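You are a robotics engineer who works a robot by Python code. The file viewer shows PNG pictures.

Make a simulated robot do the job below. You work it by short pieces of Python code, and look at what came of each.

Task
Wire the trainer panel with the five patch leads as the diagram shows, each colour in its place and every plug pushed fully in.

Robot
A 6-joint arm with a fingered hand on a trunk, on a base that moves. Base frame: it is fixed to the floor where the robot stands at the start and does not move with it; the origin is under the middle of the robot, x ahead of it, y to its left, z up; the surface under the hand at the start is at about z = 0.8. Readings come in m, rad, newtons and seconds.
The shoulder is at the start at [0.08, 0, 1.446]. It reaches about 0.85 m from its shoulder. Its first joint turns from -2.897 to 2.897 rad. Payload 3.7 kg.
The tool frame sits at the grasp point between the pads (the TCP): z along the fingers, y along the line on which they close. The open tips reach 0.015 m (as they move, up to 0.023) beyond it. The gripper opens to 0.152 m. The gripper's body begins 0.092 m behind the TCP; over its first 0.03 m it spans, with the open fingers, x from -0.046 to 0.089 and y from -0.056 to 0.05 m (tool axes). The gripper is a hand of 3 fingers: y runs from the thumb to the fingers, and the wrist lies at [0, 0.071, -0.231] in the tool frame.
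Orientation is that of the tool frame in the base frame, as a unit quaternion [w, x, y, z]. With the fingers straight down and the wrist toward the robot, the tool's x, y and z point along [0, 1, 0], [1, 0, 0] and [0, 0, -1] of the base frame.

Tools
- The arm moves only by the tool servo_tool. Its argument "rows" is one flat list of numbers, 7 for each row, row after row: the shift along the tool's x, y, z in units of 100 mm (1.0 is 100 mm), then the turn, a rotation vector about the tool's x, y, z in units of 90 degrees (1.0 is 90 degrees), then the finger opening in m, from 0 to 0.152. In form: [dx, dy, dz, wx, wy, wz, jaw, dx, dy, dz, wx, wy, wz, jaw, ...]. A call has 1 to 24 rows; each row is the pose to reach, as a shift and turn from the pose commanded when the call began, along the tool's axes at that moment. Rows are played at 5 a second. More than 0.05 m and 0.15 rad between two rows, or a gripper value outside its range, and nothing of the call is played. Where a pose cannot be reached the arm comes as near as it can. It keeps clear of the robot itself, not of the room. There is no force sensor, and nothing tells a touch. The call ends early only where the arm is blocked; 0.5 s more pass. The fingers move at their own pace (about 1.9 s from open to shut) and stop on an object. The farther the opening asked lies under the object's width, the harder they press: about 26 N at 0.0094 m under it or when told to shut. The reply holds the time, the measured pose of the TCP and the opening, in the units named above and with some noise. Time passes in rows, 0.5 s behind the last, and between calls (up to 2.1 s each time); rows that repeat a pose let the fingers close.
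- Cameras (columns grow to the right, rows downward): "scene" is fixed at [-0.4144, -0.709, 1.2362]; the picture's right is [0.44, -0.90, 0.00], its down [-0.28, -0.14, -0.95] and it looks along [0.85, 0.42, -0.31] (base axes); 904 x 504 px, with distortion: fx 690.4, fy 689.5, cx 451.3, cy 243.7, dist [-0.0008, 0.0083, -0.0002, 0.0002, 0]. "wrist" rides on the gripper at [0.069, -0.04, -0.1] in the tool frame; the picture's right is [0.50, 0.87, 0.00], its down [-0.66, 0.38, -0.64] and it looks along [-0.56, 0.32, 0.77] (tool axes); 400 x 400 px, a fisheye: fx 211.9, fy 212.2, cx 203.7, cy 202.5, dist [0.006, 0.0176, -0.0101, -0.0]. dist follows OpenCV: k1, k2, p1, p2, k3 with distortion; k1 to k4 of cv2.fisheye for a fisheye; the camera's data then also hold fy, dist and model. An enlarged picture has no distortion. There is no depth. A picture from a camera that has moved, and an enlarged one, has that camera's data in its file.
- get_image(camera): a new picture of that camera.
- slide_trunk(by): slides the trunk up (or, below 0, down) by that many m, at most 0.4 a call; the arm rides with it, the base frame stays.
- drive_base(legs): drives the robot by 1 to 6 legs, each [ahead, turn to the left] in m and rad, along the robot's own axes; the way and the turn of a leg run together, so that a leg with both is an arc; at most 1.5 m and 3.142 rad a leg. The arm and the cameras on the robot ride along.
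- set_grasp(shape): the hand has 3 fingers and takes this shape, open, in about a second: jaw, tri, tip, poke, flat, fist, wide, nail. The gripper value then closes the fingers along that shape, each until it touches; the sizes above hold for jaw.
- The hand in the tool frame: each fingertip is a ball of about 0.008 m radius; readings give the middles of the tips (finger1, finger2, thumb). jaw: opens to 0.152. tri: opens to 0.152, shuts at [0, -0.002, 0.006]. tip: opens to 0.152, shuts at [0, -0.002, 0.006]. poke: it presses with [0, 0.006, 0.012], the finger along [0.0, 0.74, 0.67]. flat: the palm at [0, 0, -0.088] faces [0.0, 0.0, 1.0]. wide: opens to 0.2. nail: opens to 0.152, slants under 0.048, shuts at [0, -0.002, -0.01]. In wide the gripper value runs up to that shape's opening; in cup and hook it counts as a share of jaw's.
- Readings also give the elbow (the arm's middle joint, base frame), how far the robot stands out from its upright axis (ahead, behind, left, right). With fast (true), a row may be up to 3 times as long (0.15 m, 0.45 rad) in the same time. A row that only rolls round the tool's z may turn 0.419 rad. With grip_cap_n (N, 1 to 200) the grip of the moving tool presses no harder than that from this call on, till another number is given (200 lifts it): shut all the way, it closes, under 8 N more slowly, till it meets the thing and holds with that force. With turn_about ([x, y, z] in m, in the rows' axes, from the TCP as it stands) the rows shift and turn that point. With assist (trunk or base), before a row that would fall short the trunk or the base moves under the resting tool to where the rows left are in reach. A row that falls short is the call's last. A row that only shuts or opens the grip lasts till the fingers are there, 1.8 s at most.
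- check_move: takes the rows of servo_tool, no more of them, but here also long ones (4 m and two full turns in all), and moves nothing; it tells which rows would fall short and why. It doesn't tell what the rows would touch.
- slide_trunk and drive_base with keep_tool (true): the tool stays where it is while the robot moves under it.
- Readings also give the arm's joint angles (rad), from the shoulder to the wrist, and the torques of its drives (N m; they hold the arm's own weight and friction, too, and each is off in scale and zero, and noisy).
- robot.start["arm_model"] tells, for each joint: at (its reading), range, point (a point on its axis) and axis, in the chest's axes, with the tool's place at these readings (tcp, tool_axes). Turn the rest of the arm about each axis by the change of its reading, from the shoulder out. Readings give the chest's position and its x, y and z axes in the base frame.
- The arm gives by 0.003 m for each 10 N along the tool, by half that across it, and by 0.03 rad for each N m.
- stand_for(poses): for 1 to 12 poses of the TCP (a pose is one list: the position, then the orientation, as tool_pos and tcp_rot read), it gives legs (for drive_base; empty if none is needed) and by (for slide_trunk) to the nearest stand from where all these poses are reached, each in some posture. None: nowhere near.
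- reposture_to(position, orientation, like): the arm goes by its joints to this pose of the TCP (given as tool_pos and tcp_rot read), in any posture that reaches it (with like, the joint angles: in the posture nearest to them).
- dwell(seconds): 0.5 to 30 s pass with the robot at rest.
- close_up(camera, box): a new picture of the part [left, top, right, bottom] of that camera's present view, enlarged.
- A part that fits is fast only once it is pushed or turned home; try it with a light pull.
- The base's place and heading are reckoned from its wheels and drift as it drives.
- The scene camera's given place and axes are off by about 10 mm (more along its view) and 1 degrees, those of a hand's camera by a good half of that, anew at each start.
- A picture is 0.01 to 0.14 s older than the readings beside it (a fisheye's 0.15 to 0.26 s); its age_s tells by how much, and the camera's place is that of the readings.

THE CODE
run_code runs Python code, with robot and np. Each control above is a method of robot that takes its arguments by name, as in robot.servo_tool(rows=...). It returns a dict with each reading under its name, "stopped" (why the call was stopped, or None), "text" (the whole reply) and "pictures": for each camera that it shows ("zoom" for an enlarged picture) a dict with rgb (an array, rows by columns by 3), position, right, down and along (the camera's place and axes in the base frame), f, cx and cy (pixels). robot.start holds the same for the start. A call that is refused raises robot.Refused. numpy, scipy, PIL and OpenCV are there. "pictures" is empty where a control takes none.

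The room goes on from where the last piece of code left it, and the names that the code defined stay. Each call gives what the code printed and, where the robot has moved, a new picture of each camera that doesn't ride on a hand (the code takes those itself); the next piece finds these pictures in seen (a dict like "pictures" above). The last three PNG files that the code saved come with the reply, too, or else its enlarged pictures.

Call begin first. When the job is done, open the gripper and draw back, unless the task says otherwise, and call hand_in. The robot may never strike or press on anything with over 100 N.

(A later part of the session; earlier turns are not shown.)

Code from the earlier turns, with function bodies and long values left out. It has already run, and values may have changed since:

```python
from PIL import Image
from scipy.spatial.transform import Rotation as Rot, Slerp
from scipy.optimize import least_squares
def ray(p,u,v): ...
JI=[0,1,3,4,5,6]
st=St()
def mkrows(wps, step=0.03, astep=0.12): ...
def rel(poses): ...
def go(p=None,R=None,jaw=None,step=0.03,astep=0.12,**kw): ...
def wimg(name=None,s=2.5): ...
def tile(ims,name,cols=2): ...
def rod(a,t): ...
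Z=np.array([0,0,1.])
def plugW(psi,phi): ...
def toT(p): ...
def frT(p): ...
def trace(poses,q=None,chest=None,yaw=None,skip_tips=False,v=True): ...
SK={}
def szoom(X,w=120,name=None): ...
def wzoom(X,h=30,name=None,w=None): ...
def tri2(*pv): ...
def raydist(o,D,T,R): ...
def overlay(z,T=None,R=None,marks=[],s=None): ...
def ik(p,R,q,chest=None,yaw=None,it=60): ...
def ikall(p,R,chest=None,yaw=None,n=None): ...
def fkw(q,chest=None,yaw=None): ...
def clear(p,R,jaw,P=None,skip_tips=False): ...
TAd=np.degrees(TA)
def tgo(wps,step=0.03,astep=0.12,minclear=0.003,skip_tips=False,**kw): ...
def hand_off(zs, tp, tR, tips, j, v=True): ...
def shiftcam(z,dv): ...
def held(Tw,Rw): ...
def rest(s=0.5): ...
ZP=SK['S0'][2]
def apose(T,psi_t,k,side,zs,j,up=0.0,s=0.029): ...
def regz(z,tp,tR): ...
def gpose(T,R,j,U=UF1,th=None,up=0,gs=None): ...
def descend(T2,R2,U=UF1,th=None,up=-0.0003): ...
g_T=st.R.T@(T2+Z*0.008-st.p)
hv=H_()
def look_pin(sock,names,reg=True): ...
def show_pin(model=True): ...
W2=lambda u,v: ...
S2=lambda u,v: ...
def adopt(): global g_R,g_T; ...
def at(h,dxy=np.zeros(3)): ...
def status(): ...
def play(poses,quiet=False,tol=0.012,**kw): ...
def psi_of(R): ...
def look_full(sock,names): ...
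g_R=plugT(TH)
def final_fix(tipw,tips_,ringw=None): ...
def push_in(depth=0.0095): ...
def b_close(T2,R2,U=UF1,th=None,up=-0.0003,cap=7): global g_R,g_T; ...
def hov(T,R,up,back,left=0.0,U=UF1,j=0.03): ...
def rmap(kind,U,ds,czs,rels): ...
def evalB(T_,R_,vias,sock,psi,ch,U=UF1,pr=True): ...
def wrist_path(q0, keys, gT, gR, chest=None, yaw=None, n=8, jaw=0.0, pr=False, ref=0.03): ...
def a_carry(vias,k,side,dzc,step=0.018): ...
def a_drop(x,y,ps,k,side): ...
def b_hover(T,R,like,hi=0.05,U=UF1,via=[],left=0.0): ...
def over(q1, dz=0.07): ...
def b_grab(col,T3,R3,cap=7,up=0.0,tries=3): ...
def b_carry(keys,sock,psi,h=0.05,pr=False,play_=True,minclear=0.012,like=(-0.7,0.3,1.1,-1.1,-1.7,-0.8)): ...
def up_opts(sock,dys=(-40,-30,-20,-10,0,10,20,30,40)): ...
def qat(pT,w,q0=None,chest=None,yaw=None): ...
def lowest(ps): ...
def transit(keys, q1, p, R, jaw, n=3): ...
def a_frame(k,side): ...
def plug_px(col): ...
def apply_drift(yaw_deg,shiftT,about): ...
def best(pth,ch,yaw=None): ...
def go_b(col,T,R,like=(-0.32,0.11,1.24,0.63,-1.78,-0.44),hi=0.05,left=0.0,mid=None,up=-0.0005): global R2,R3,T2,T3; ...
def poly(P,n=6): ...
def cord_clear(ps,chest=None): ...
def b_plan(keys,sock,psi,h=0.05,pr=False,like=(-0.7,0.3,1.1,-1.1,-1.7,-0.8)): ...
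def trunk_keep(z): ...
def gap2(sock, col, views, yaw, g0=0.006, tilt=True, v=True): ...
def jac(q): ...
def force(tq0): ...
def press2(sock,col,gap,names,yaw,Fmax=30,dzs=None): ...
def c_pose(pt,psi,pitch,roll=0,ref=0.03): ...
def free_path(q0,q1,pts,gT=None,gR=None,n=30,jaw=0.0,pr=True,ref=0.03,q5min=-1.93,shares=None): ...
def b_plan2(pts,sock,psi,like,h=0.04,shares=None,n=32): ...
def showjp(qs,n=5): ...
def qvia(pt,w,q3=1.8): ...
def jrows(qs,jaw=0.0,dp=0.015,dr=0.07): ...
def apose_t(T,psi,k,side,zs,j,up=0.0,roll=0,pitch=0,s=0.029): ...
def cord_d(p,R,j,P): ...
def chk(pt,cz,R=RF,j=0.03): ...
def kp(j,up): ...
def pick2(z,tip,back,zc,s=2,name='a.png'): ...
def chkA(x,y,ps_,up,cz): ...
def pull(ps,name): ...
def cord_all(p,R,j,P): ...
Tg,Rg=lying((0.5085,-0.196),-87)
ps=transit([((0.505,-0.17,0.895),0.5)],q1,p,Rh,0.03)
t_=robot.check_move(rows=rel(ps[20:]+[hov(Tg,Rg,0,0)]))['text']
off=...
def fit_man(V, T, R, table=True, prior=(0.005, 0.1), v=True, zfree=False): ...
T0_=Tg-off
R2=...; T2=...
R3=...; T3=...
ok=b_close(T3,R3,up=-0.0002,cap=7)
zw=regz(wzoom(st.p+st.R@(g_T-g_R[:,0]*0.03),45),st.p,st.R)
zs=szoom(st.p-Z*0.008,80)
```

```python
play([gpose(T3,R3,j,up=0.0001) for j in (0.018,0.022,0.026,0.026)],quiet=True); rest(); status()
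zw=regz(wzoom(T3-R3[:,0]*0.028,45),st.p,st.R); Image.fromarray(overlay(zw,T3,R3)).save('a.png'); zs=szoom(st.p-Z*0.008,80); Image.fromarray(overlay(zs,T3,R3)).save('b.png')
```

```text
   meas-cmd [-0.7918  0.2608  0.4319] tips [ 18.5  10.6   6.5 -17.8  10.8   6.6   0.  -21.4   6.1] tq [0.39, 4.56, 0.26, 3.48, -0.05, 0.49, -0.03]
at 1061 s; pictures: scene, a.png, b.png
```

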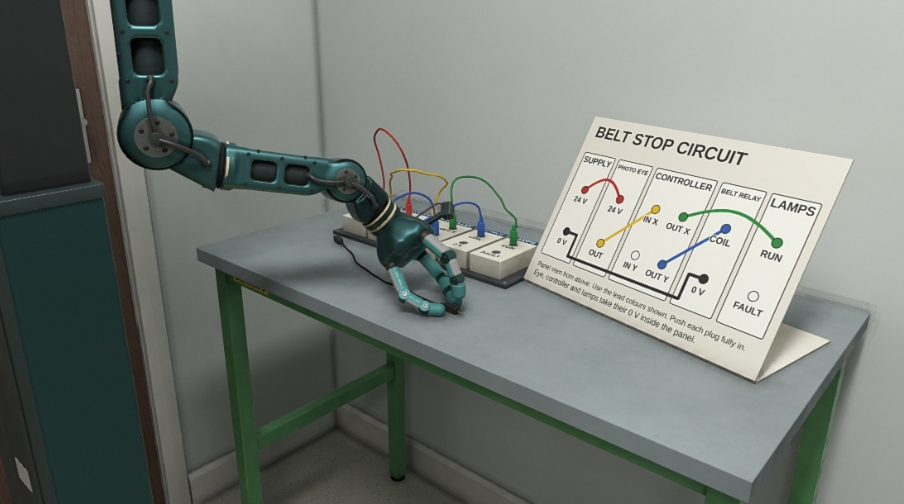

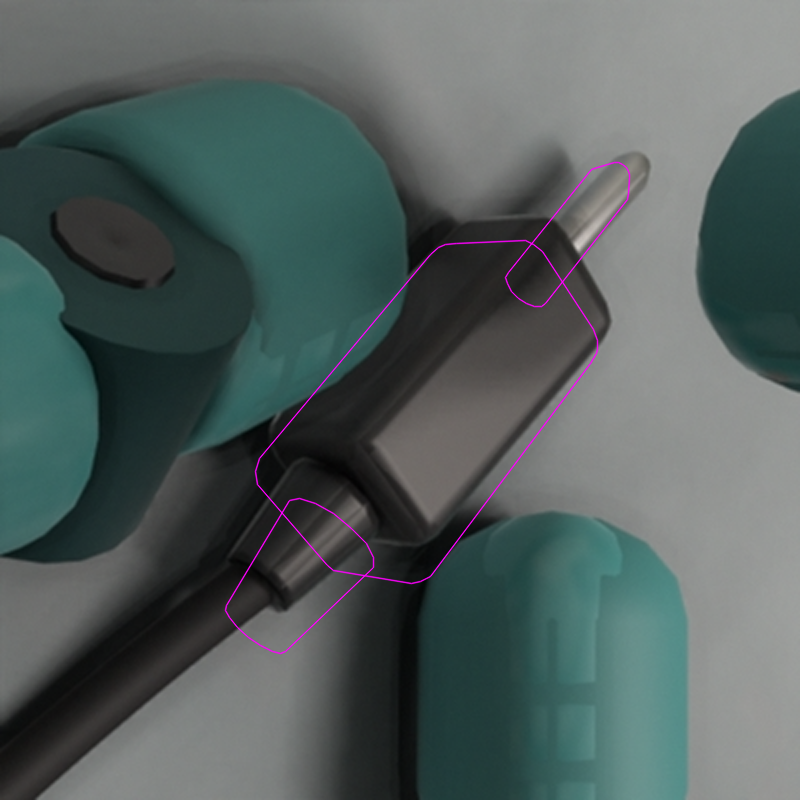

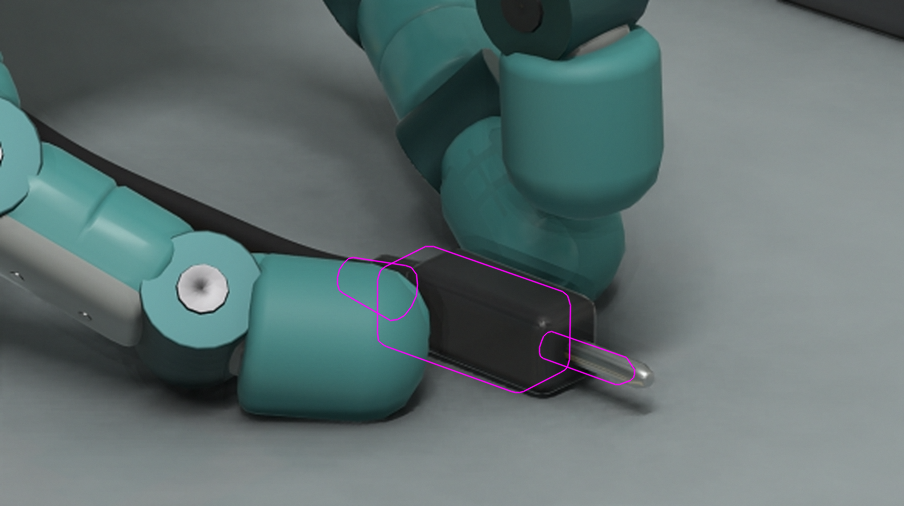

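```python
T3,R3=fit_man([(zw,2,(0,0),[(462,221),(505,218),(552,217),(582,263),(610,320),(545,398),(480,478),(425,541),(385,543),(286,609),(330,570),(232,558)],(639,161))],T3,R3); Image.fromarray(overlay(zw,T3,R3)).save('c.png')
def b_try(T3,R3,up):
    ok=b_close(T3,R3,up=up,cap=7); print(ok)
    if ok:
        go(st.p+Z*0.008,step=0.004,quiet=True); go(st.p+Z*0.008,step=0.008,quiet=True); rest(); status()
    zw=regz(wzoom(st.p+st.R@(g_T-g_R[:,0]*0.03),45),st.p,st.R); Image.fromarray(overlay(zw,st.p+st.R@g_T,st.R@g_R)).save('a.png'); zs=szoom(st.p-Z*0.008,80); Image.fromarray(overlay(zs,st.p+st.R@g_T,st.R@g_R)).save('b.png')
    return ok,zw,zs
ok,zw,zs=b_try(T3,R3,0.0002)
```

```text
res mm [-0.12 -0.12  0.12  0.1  -0.07 -0.61 -0.38 -0.28  0.    0.2   0.07 -0.2   0.08  0.03 -0.09] tip(T) [ 0.5076 -0.1959  0.805 ] psi -91.9 a [-0.0324 -0.9995  0.    ]
tips [ 11.4   6.4   3.4 -12.6   7.2   3.5   0.4 -15.2   5.6]
t 1063.5 pos(T) [ 0.5065 -0.1651  0.8186] err mm [-2.4758 -0.8575  0.3915] w 0.0206 q [ 0.41 -0.14  1.49 -0.28 -0.62  2.11]
tips [ 11.4   6.4   3.4 -12.6   7.2   3.5   0.4 -15.2   5.6]
  r3 7.3 tips [  6.6   3.2   0.6 -12.4   7.    5.1   0.6 -14.5   5.2]
side distance 0.02512488805945213
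True
   meas-cmd [ 0.8234 -0.7339  1.4915] tips [  5.    3.4   1.9 -12.4   7.    5.1   0.2 -14.1   5.8] tq [0.12, 5.25, -0.07, 4.7, -0.49, 0.57, -0.17]
at 1067 s; pictures: scene, c.png, a.png, b.png
```

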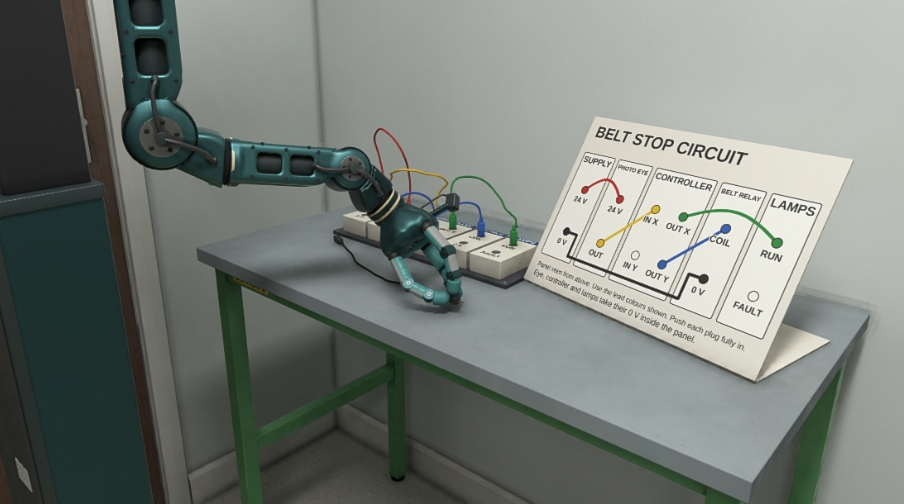

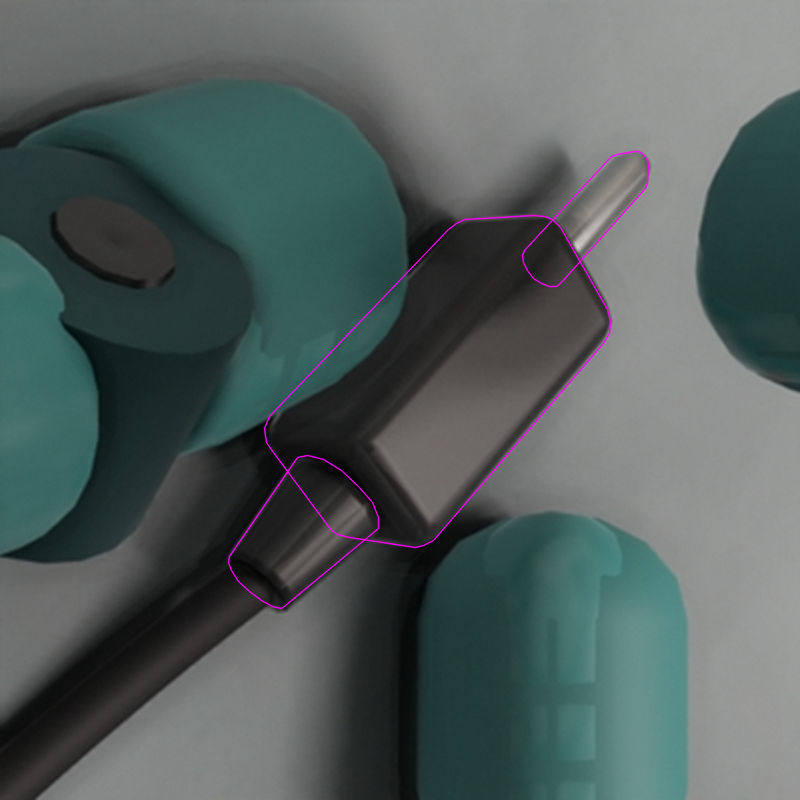

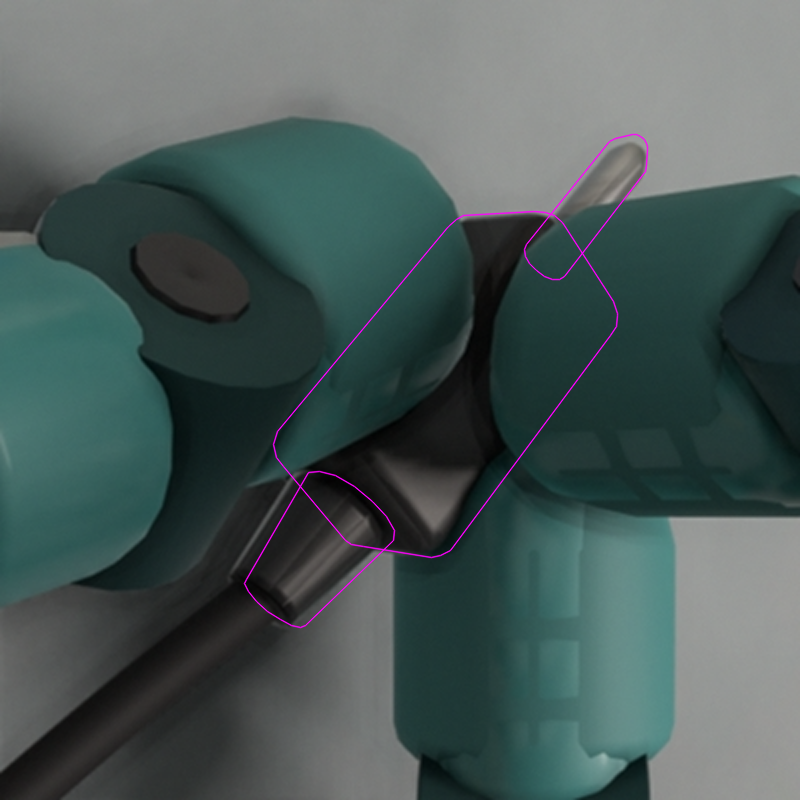

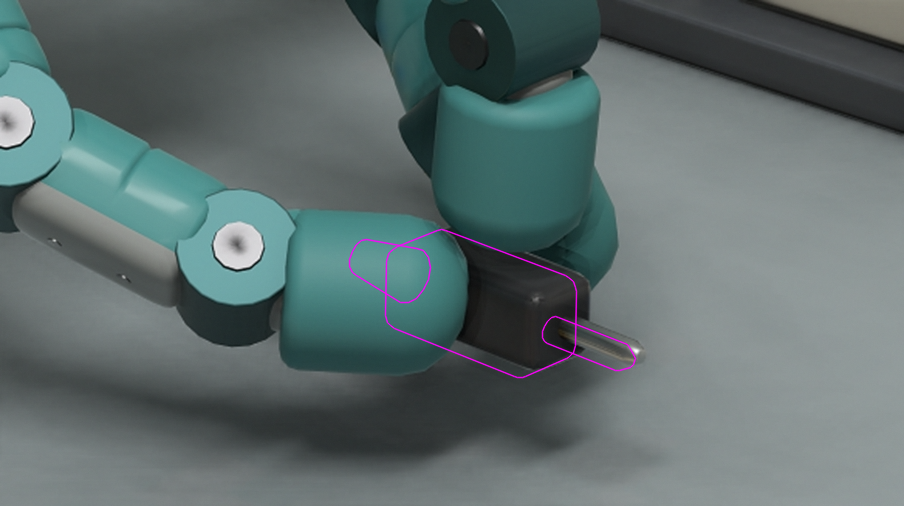

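```python
zh=szoom(st.p,110); off,d=hand_off([zh],st.p,st.R,st.tips,st.r['width']); print(toT(off)*1000)
zs_c=shiftcam(zs,-off)
Th,Rh_=fit_man([(zw,2,(0,0),[(470,217),(505,215),(545,214),(232,575),(292,621),(340,585),(432,556),(465,525)],(636,151)),(zs_c,1,(0,0),[(472,346),(500,358),(533,370),(589,292),(589,318),(560,268),(578,277),(560,366)],(642,354))],st.p+st.R@g_T,st.R@g_R,table=False,prior=(0.003,0.05))
Image.fromarray(overlay(zw,Th,Rh_)).save('a.png'); Image.fromarray(overlay(zs_c,Th,Rh_)).save('b.png')
print('shift',(st.R@g_R).T@(Th-st.p-st.R@g_T)*1000,'turn',np.degrees(Rot.from_matrix((st.R@g_R).T@Rh_).as_rotvec()))
```

```text
hand off right/up mm [1.7121 1.4429] n 83 rms 0.40
[ 1.555  -0.9117  1.3281]
res mm [ 0.16 -0.07 -0.03  0.32 -0.08  0.18  0.24  0.3   0.3   0.02 -0.26 -0.4  -0.26 -0.06  0.03  0.24 -0.31 -0.6   0.53  0.01 -0.27 -0.23] tip(T) [ 0.5069 -0.1961  0.8204] psi -92.7 a [-0.0465 -0.9989  0.0092]
shift [ 0.162  -0.6396 -0.5871] turn [-4.3328 -0.4976 -0.8298]
at 1067 s; pictures: a.png, b.png
```

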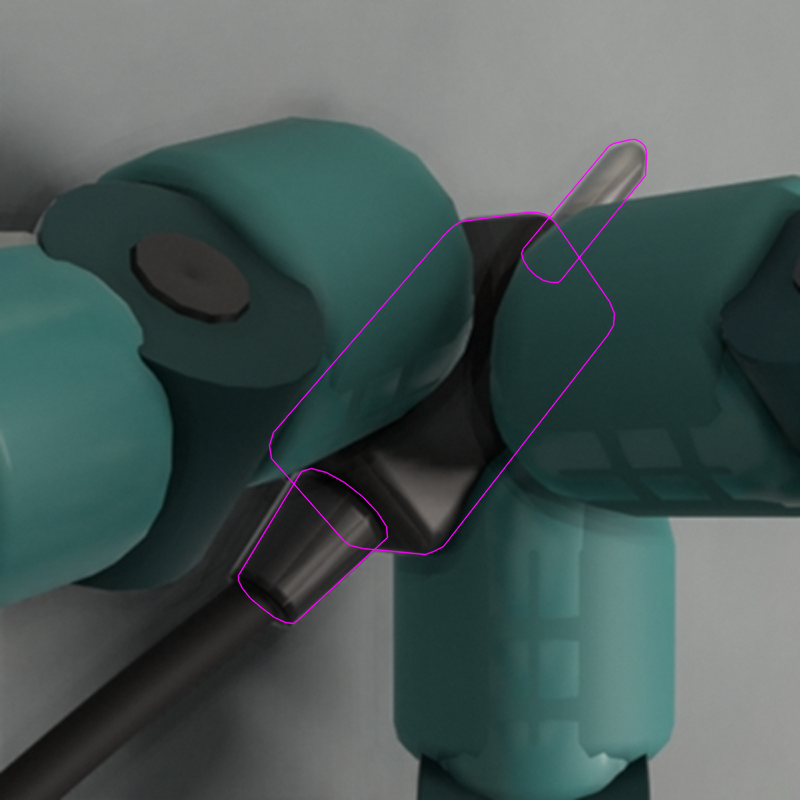

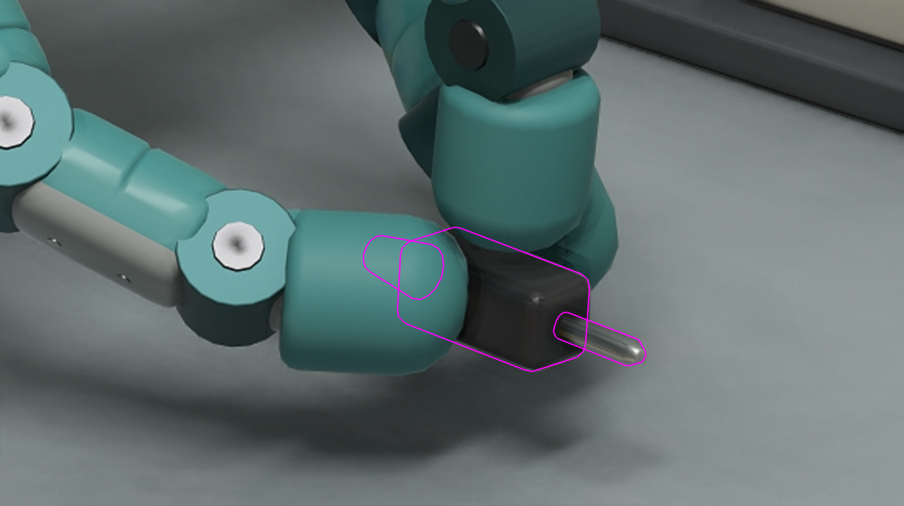

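```python
g_T=st.R.T@(Th-st.p); g_R=st.R.T@Rh_
PSI=-106; hv.Rv=plugW(PSI+TAd,90)
wp=[c_pose((0.515,-0.16,0.85),-94,15),c_pose((0.535,-0.145,0.875),-100,55),c_pose((0.57,-0.12,0.895),PSI,90),c_pose((0.64,-0.08,0.895),PSI,90),held(SK['B0']+Z*0.016,hv.Rv)]
ps=mkrows(wp,0.015,0.07)
for cz in (1.42,1.39,1.36):
    ch=st.chest.copy(); ch[2]=cz; q_=ik(st.p,st.R,st.q[JI],ch)[0]; print(cz); trace(ps+[held(SK['B0']-Z*0.009,hv.Rv)],q=q_,chest=ch)
    for yw in (-140,-120,-106,-90,-70):
        p,R,j=apose(SK['B0'],yw-90,0,1,ZP,0.0); p=SK['B0']+Z*0.045; print('   upright f1 az',yw,[(np.round(s,2).tolist(),cord_all(p,R,0.02,fkw(s,ch)[2]),clear(p,R,0.02,None,True)) for s in ikall(p,R,ch) if s[4]<0])
cord_clear(ps)
```

```text
1.42
trace: err 0.0001 marg 0.44 dq 0.18 clear (0.0047, 'panel', 0) qend [ 0.75  0.5   0.76  1.24 -1.23  1.98]
   upright f1 az -140 []
   upright f1 az -120 [([0.37, 0.29, 1.47, 0.27, -1.11, 2.72], {'blue': (-0.003, 13)}, (0.061, 'panel', 2))]
   upright f1 az -106 [([0.4, 0.31, 1.43, 0.44, -1.2, 2.43], {'blue': (-0.005, 8)}, (0.0498, 'diagram', 19))]
   upright f1 az -90 [([0.44, 0.36, 1.36, 0.58, -1.33, 2.14], {'blue': (-0.0, 8)}, (0.061, 'panel', 2))]
   upright f1 az -70 [([0.46, 0.43, 1.24, 0.68, -1.51, 1.81], {'blue': (0.011, 8)}, (0.061, 'panel', 2))]
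1.39
trace: err 0.0000 marg 0.39 dq 0.14 clear (0.0047, 'panel', 0) qend [ 0.75  0.44  0.98  1.19 -1.28  2.14]
   upright f1 az -140 []
   upright f1 az -120 [([0.37, 0.3, 1.57, 0.26, -1.22, 2.76], {'blue': (-0.003, 13)}, (0.061, 'panel', 2))]
   upright f1 az -106 [([0.4, 0.32, 1.53, 0.42, -1.3, 2.48], {'blue': (-0.005, 8)}, (0.0498, 'diagram', 19))]
   upright f1 az -90 [([0.44, 0.37, 1.47, 0.57, -1.42, 2.2], {'blue': (-0.0, 8)}, (0.061, 'panel', 2))]
   upright f1 az -70 [([0.46, 0.44, 1.35, 0.68, -1.59, 1.88], {'blue': (0.011, 8)}, (0.061, 'panel', 2))]
1.36
trace: err 0.0000 marg 0.32 dq 0.11 clear (0.0047, 'panel', 0) qend [ 0.75  0.42  1.13  1.16 -1.33  2.27]
   upright f1 az -140 []
   upright f1 az -120 [([0.37, 0.32, 1.66, 0.25, -1.32, 2.78], {'blue': (-0.003, 13)}, (0.061, 'panel', 2))]
   upright f1 az -106 [([0.4, 0.34, 1.62, 0.41, -1.39, 2.53], {'blue': (-0.005, 8)}, (0.0498, 'diagram', 19))]
   upright f1 az -90 [([0.44, 0.38, 1.55, 0.56, -1.51, 2.26], {'blue': (-0.0, 8)}, (0.061, 'panel', 2))]
   upright f1 az -70 [([0.46, 0.45, 1.44, 0.68, -1.68, 1.95], {'blue': (0.011, 8)}, (0.061, 'panel', 2))]
   red (0.19, 'row', 33, 'sphere', 6, [0.72, 0.13, 0.88])
   blue (0.016, 'row', 33, 'sphere', 7, [0.66, -0.03, 0.91])
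   green (0.062, 'row', 33, 'sphere', 14, [0.72, -0.13, 0.88])
   yellow (0.101, 'row', 33, 'sphere', 13, [0.73, 0.02, 0.94])
at 1067 s; pictures: none, as the robot has not moved
```

```python
ok=tgo(wp[:2],step=0.015,astep=0.07)
if ok:
    trunk_keep(1.39); ok=tgo(wp[2:3],step=0.015,astep=0.07); rest(); status(); szoom(frT([0.6,0.03,0.87]),330,'a.png'); wimg('b.png',2)
```

```text
trace: err 0.0000 marg 0.51 dq 0.10 clear (0.0256, 'table', 6) qend [ 0.91  0.15  1.62  0.73 -1.5   1.98]
t 1070.2 pos(T) [ 0.5322 -0.1563  0.8861] err mm [-0.6015 -1.3816  1.0807] w 0.015 q [ 0.91  0.16  1.62  0.73 -1.5   1.98]
base(T) [0.1558 0.0953 0.    ] yaw_t -0.8 chest z 1.3928 tcp(T) [ 0.5319 -0.1556  0.8871] stopped None
trace: err 0.0000 marg 0.39 dq 0.07 clear (0.0671, 'panel', 12) qend [ 1.04  0.38  1.2   1.17 -1.61  2.18]
t 1073.8 pos(T) [ 0.5647 -0.1356  0.8966] err mm [-1.1356 -2.0759 -0.7806] w 0.0148 q [ 1.04  0.38  1.19  1.17 -1.61  2.17]
   meas-cmd [-1.1378 -1.7759 -0.9806] tips [  4.6   2.8   0.1 -12.4   7.    5.1  -0.4 -13.6   4.9] tq [0.26, 10.32, 0.06, 4.21, 1.3, 0.03, -0.04]
at 1074 s; pictures: scene, a.png, b.png
```

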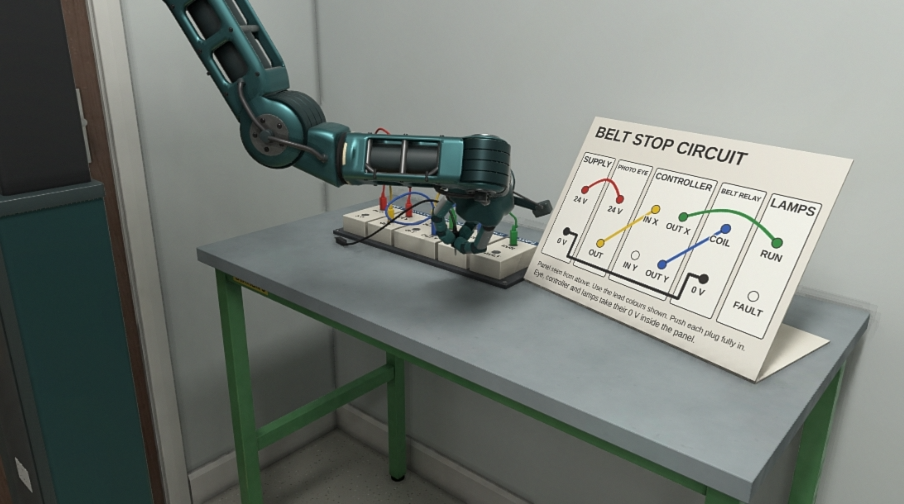

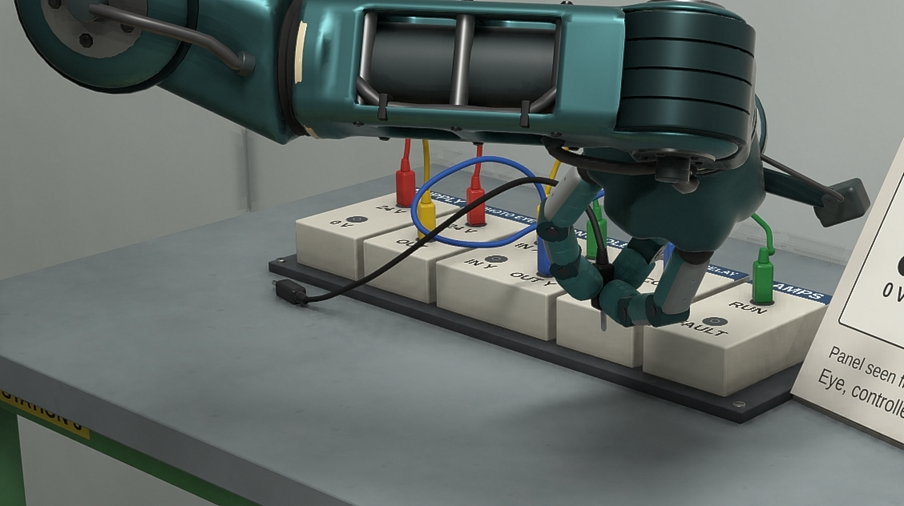

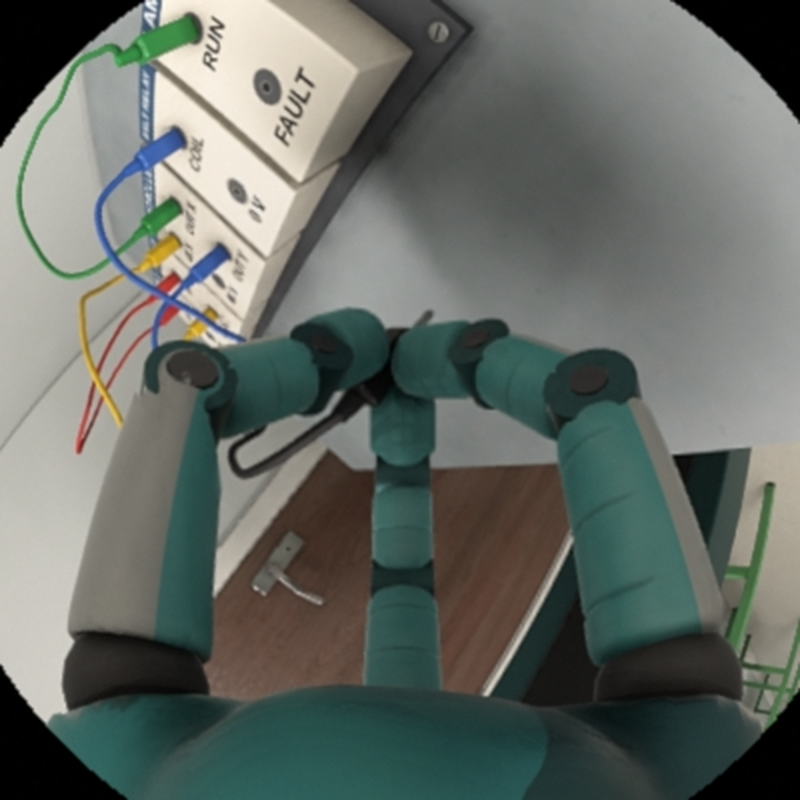

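```python
ok=tgo([c_pose((0.585,-0.11,0.925),PSI,90),c_pose((0.63,-0.085,0.925),PSI,90)],step=0.012,astep=0.07); rest(); im1=szoom(frT([0.62,0.03,0.87]),300)['rgb']; status()
if ok:
    ok=tgo([c_pose((0.668,-0.068,0.90),PSI,90),held(SK['B0']+Z*0.016,hv.Rv)],step=0.01,astep=0.07); rest(); im2=szoom(frT([0.62,0.03,0.87]),300)['rgb']; status()
    Image.fromarray(np.vstack([im1[60:420],im2[60:420]])).save('a.png'); wimg('b.png',2)
```

```text
trace: err 0.0001 marg 0.39 dq 0.05 clear (0.0669, 'panel', 0) qend [ 0.87  0.39  1.3   1.16 -1.5   2.34]
t 1076.4 pos(T) [ 0.626  -0.0983  0.927 ] err mm [ 0.6854 -0.1933 -0.3806] w 0.015 q [ 0.88  0.39  1.29  1.15 -1.5   2.34]
   meas-cmd [ 0.2869 -0.3962 -0.2806] tips [  4.6   2.8   0.1 -12.4   7.    5.1  -0.4 -13.6   4.9] tq [0.12, 10.72, 0.08, 3.68, 1.31, 0.17, 0.07]
trace: err 0.0001 marg 0.53 dq 0.04 clear (0.0297, 'panel', 0) qend [ 0.75  0.42  1.09  1.17 -1.32  2.24]
t 1079.0 pos(T) [ 0.6687 -0.0654  0.8881] err mm [-0.7578  0.8796 -2.176 ] w 0.0154 q [ 0.75  0.42  1.09  1.17 -1.32  2.24]
   meas-cmd [-0.6578  0.8803 -2.276 ] tips [  4.6   2.8   0.1 -11.2   6.5   4.8   0.1 -15.3   4.6] tq [0.18, 11.27, 0.49, 3.79, 1.37, 0.07, 0.02]
at 1080 s; pictures: scene, a.png, b.png
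```

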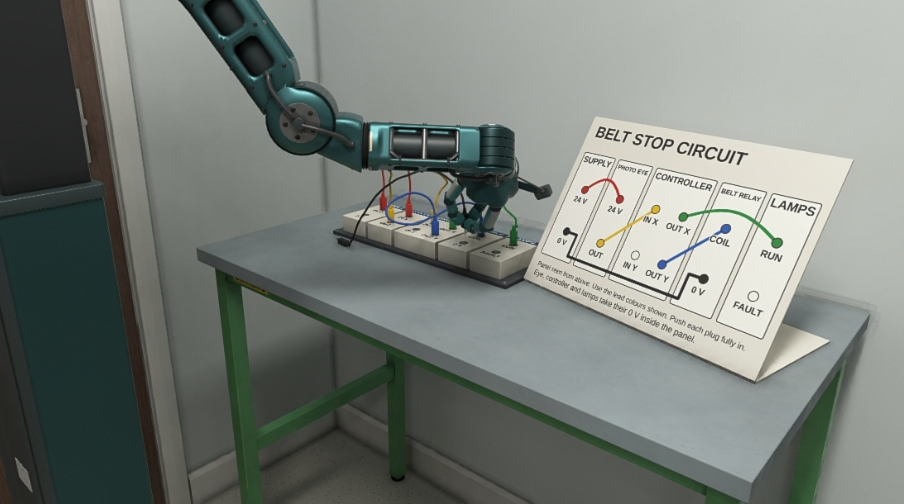

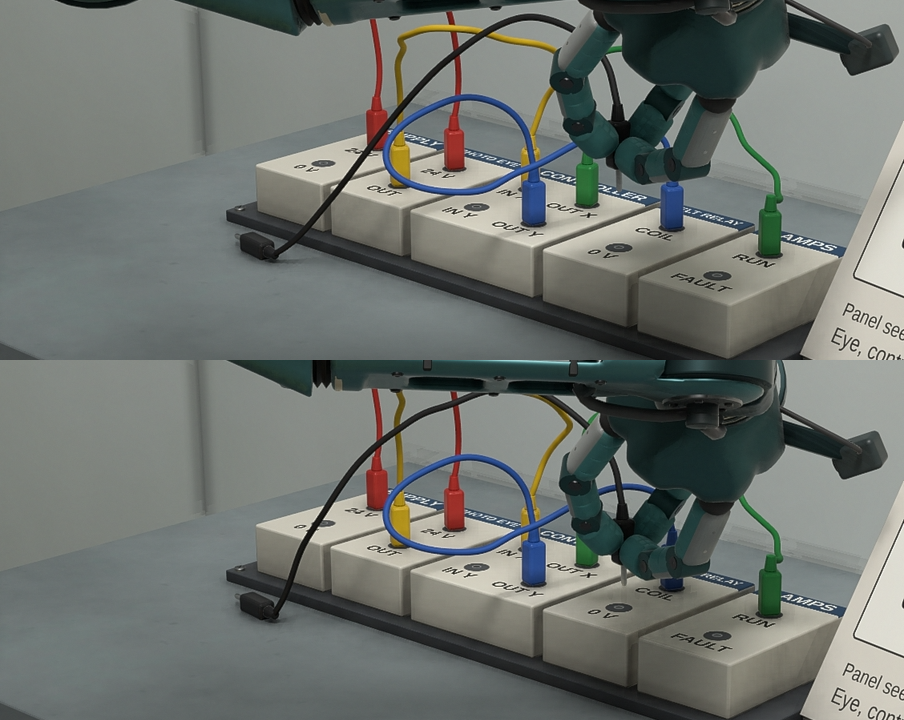

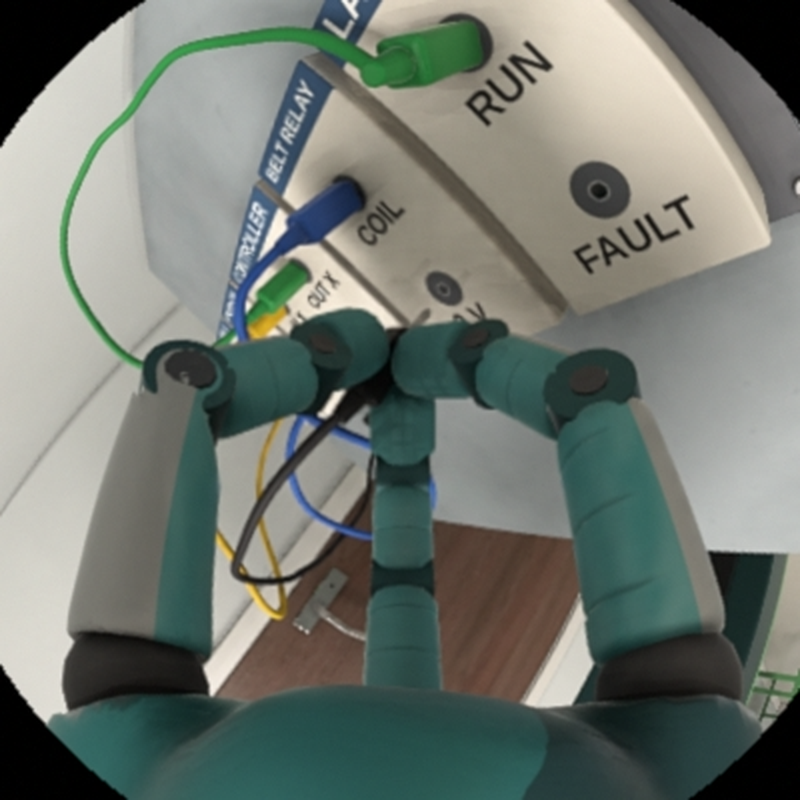

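```python
NM=['B0','FAULT']
look_full('B0',NM); show_pin(True); Image.fromarray(overlay(hv.extra[0],hv.T,hv.R,s=2)).save('c.png')
```

```text
pnp ['B0', 'FAULT'] rot(T) deg [ 0.0232 -0.0035  0.174 ] cam shift [ 0.2498 -1.5961 -0.1842] rms mrad 0.19 tcp true-cmd (T) [-0.6044 -1.9431 -1.0616]
at 1080 s; pictures: scene, a.png, b.png, c.png
```

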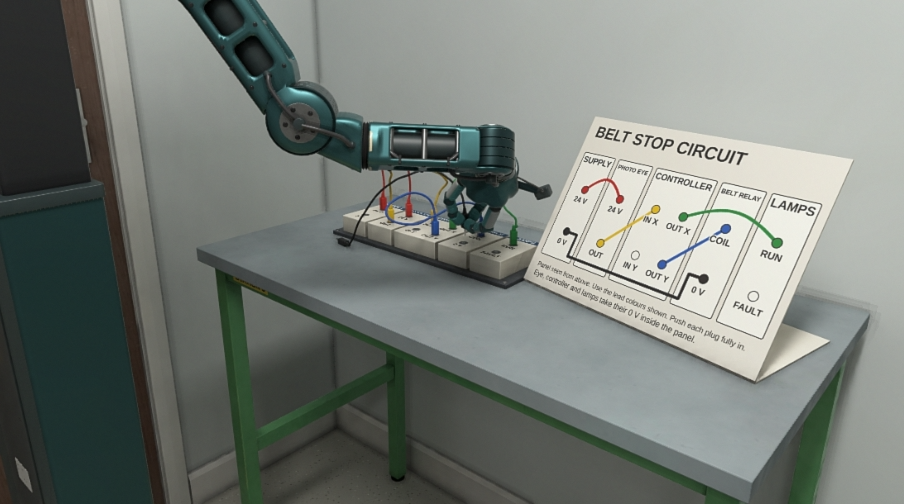

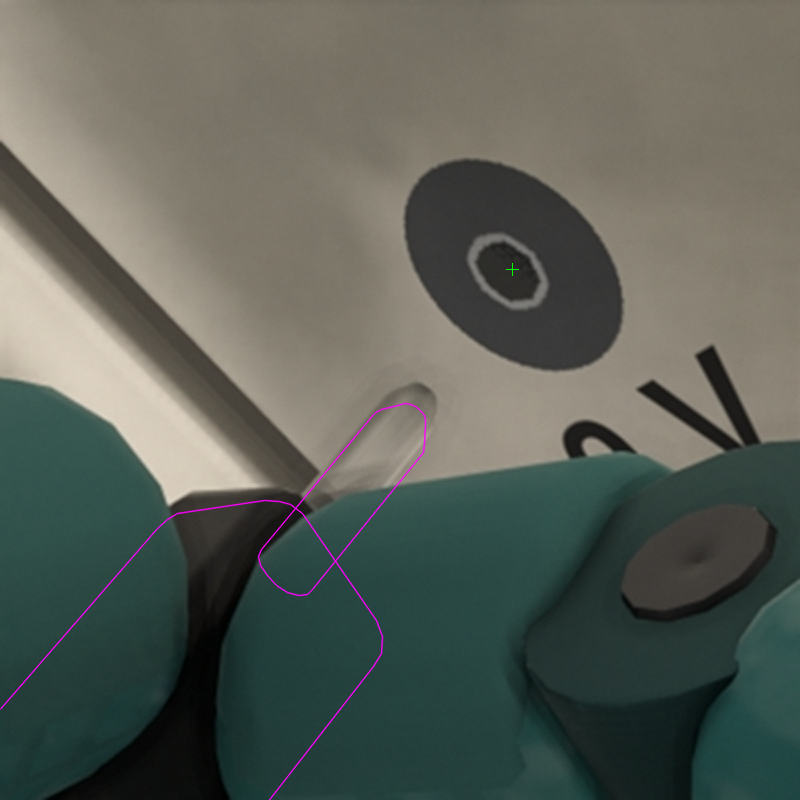

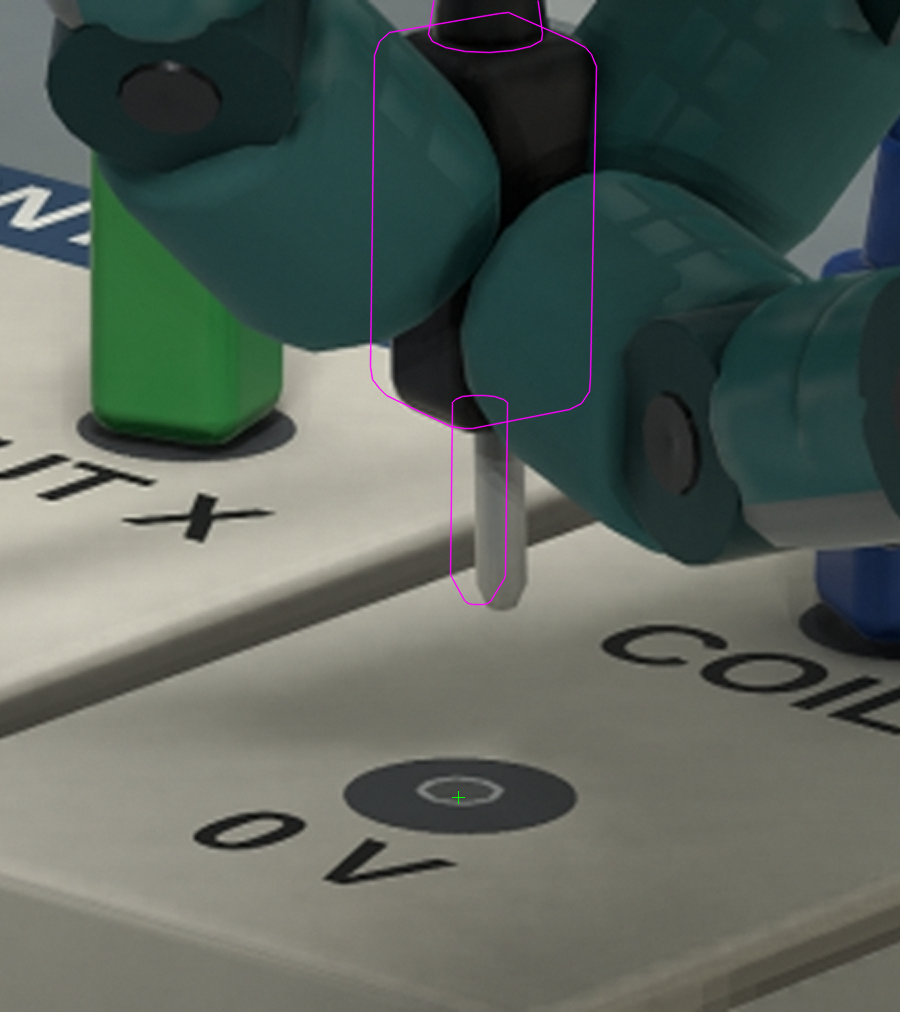

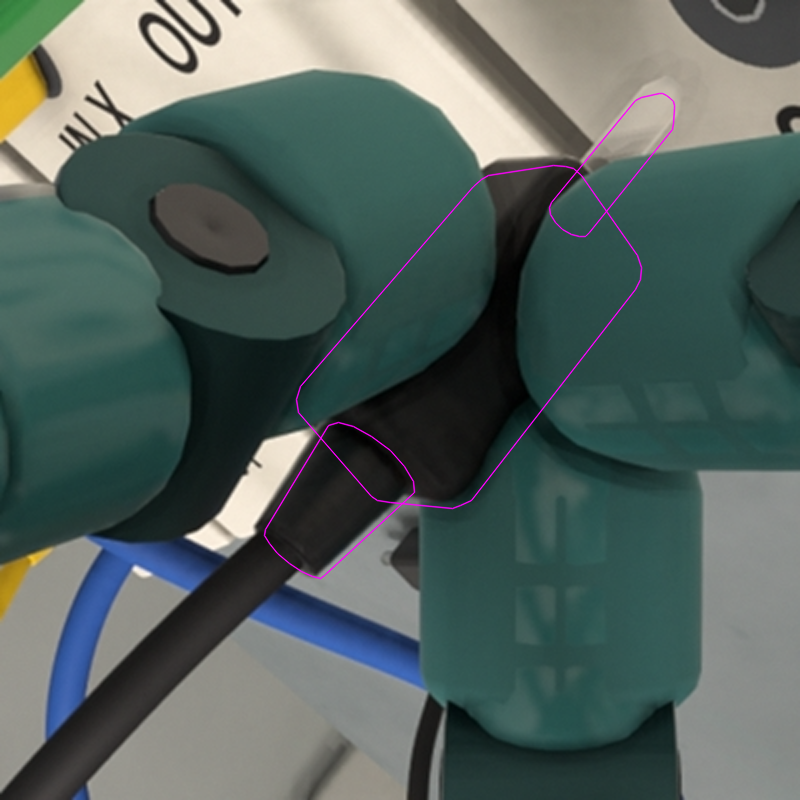

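```python
def fit_held_man(Pw,tw,Ps,ts,Pe=[]):
    X,m=tri2(W2(*tw),S2(*ts)); print('tip-socket (T) mm',toT(X-SK[hv.sock])*1000,'miss',m); Rw=hv.tR@g_R
    hv.T,hv.R=fit_man([(hv.zw,2,(0,0),Pw,tw),(hv.zs,2,(454,0),Ps,ts),(hv.extra[0],2,(0,0),Pe,None)],X,Rw,table=False,prior=(0.003,0.05))
    d=np.degrees(Rot.from_matrix(Rw.T@hv.R).as_rotvec()); print('fit tip-socket (T)',toT(hv.T-SK[hv.sock])*1000,'turn in hand deg',d)
    tile([overlay(hv.extra[0],hv.T,hv.R,s=1),overlay(hv.extra[1],hv.T,hv.R,s=1)[:400,252:652]],'c.png'); return np.abs(d[1:]).max()<6
if fit_held_man([(190,492),(240,491),(285,491)],(423,392),[(392,350),(393,380),(430,412),(470,432),(476,520),(476,570),(527,500),(526,570),(546,15)],(502,607),[(257,527),(285,480),(315,435),(312,574),(350,535),(388,500),(432,502)]):
    adopt(); play(mkrows([at(0.007),at(0.0025)],0.002,0.02)); look_pin('B0',NM); show_pin()
```

```text
tip-socket (T) mm [ 0.073  -3.6563 14.5487] miss [0.08 0.08]
res mm [-0.13 -0.28 -0.4  -0.03 -0.06 -0.08 -0.18 -0.22 -0.17 -0.01  5.84  9.24  4.95  9.61 -0.1   0.1  -0.13  0.11  0.27  0.05 -0.09  0.4  -0.18 -0.22  0.36] tip(T) [ 0.6745 -0.0565  0.8564] psi -90.4 a [-0.0003 -0.0385 -0.9993]
fit tip-socket (T) [ 0.0229 -3.7469 14.5369] turn in hand deg [ 1.7348 -2.0428  0.6581]
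anchor shift(T) mm [-0.6044 -1.9431 -1.0616] deg [-0.0412  0.0714  0.1075]
t 1082.2 pos(T) [ 0.6693 -0.0659  0.8779] err mm [ 0.114  -0.4182  1.1897] w 0.0145 q [ 0.76  0.45  0.98  1.21 -1.31  2.17]
pnp ['FAULT'] rot(T) deg [-0.0055  0.0014  0.0021] cam shift [-0.1684 -0.3963 -0.1774] rms mrad 0.00 tcp true-cmd (T) [ 0.0775 -0.2665  0.7193]
at 1083 s; pictures: scene, c.png, a.png, b.png
```

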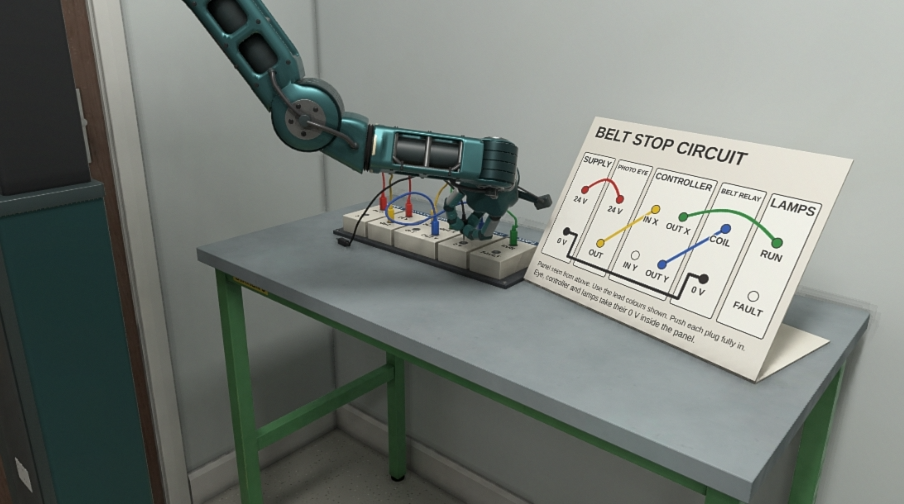

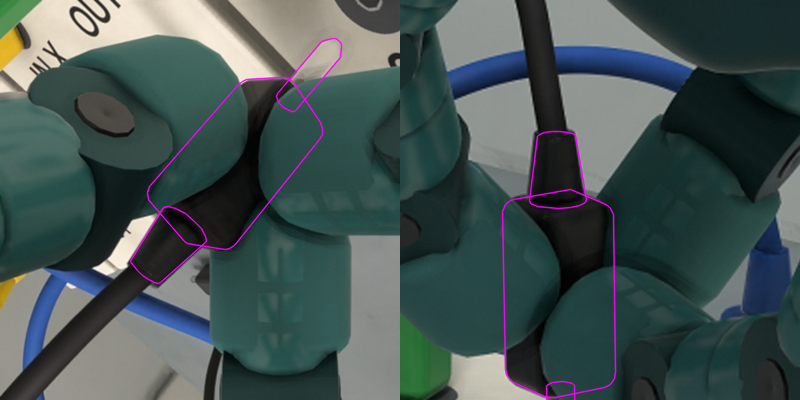

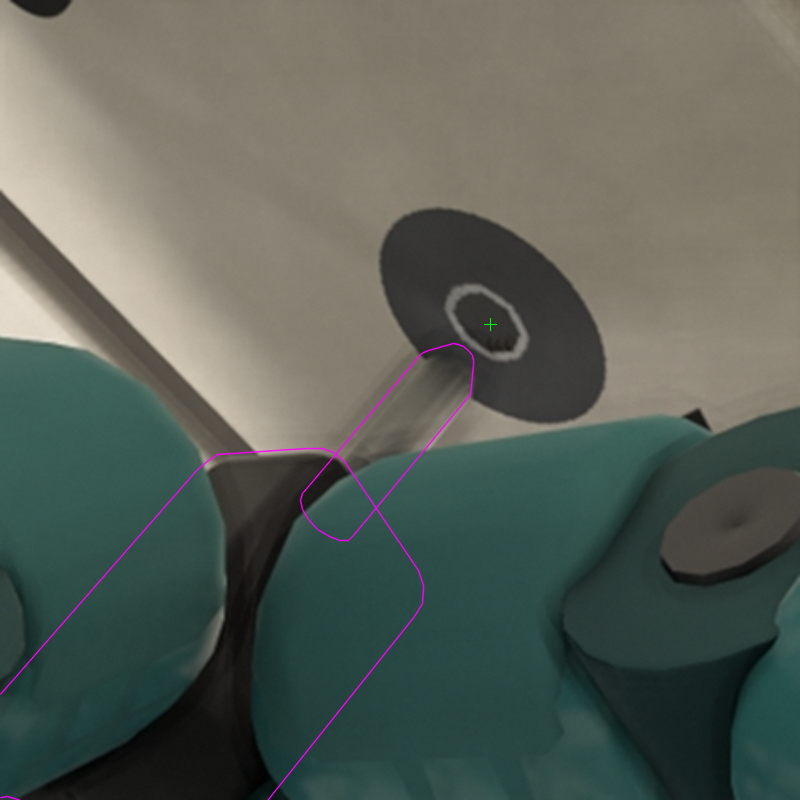

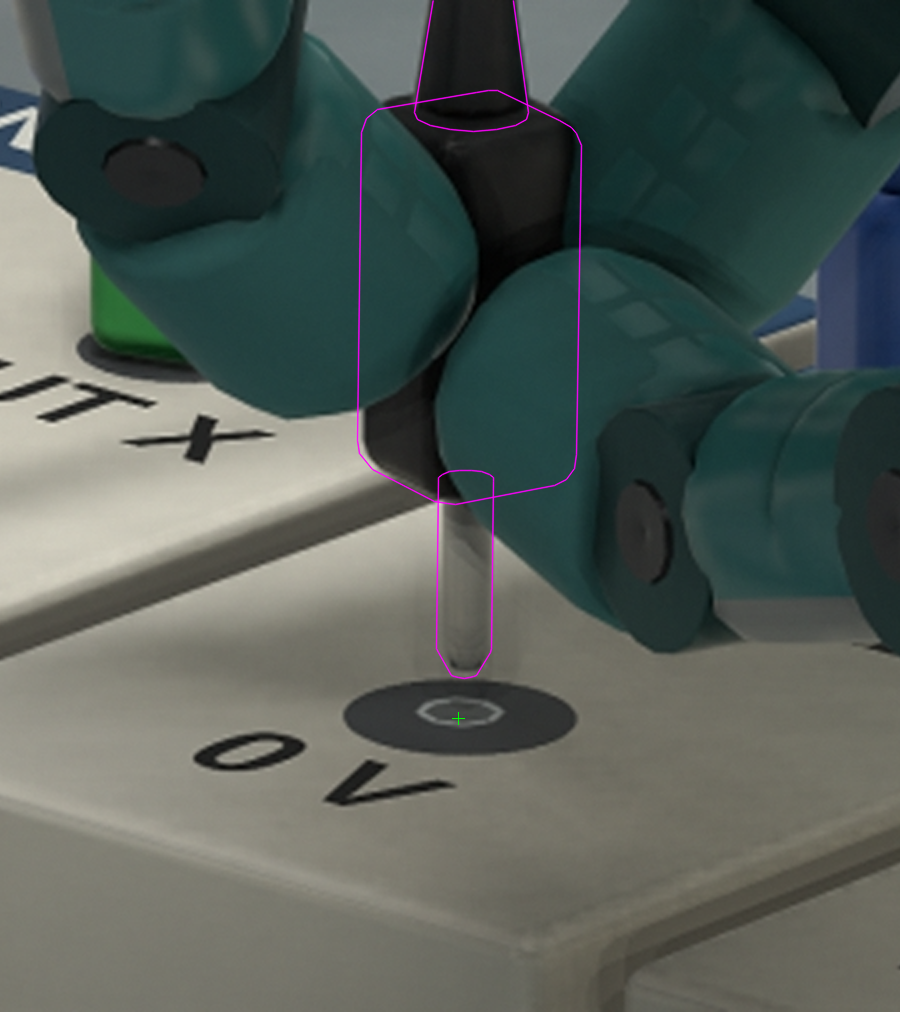

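```python
final_fix((459,355),(466,668),(487,322)); push_in(); res=up_opts('B0',(-10,0,10,20,30,40,50))
```

```text
tip-socket (T) mm [ 0.1071 -0.5214  3.7325] miss [0.01 0.01] cmd error [ 0.1071 -0.5214  1.2325]
   meas-cmd [0.1083 0.3818 0.8897] tips [  4.9   2.6   0.9 -12.    6.7   4.2   0.5 -13.1   4.9] tq [-0.08, 10.44, 0.33, 3.07, 0.57, -0.02, -0.15]
-10 (0.0321, 'panel', 2) [(0.24, array([ 0.37,  0.29,  1.5 ,  0.26, -1.14,  2.74]))]
0 (0.0321, 'panel', 2) [(0.44, array([ 0.39,  0.31,  1.47,  0.39, -1.2 ,  2.53]))]
10 (0.0321, 'panel', 2) [(0.57, array([ 0.42,  0.33,  1.44,  0.49, -1.27,  2.34]))]
20 (0.0321, 'panel', 2) [(0.57, array([ 0.44,  0.36,  1.39,  0.57, -1.35,  2.16]))]
30 (0.0321, 'panel', 2) [(0.5, array([ 0.45,  0.4 ,  1.33,  0.64, -1.44,  1.99]))]
40 (0.0321, 'panel', 2) [(0.41, array([ 0.46,  0.43,  1.27,  0.68, -1.53,  1.83]))]
50 (0.0321, 'panel', 2) [(0.32, array([ 0.46,  0.48,  1.2 ,  0.7 , -1.62,  1.68]))]
at 1086 s; pictures: scene, a.png
```

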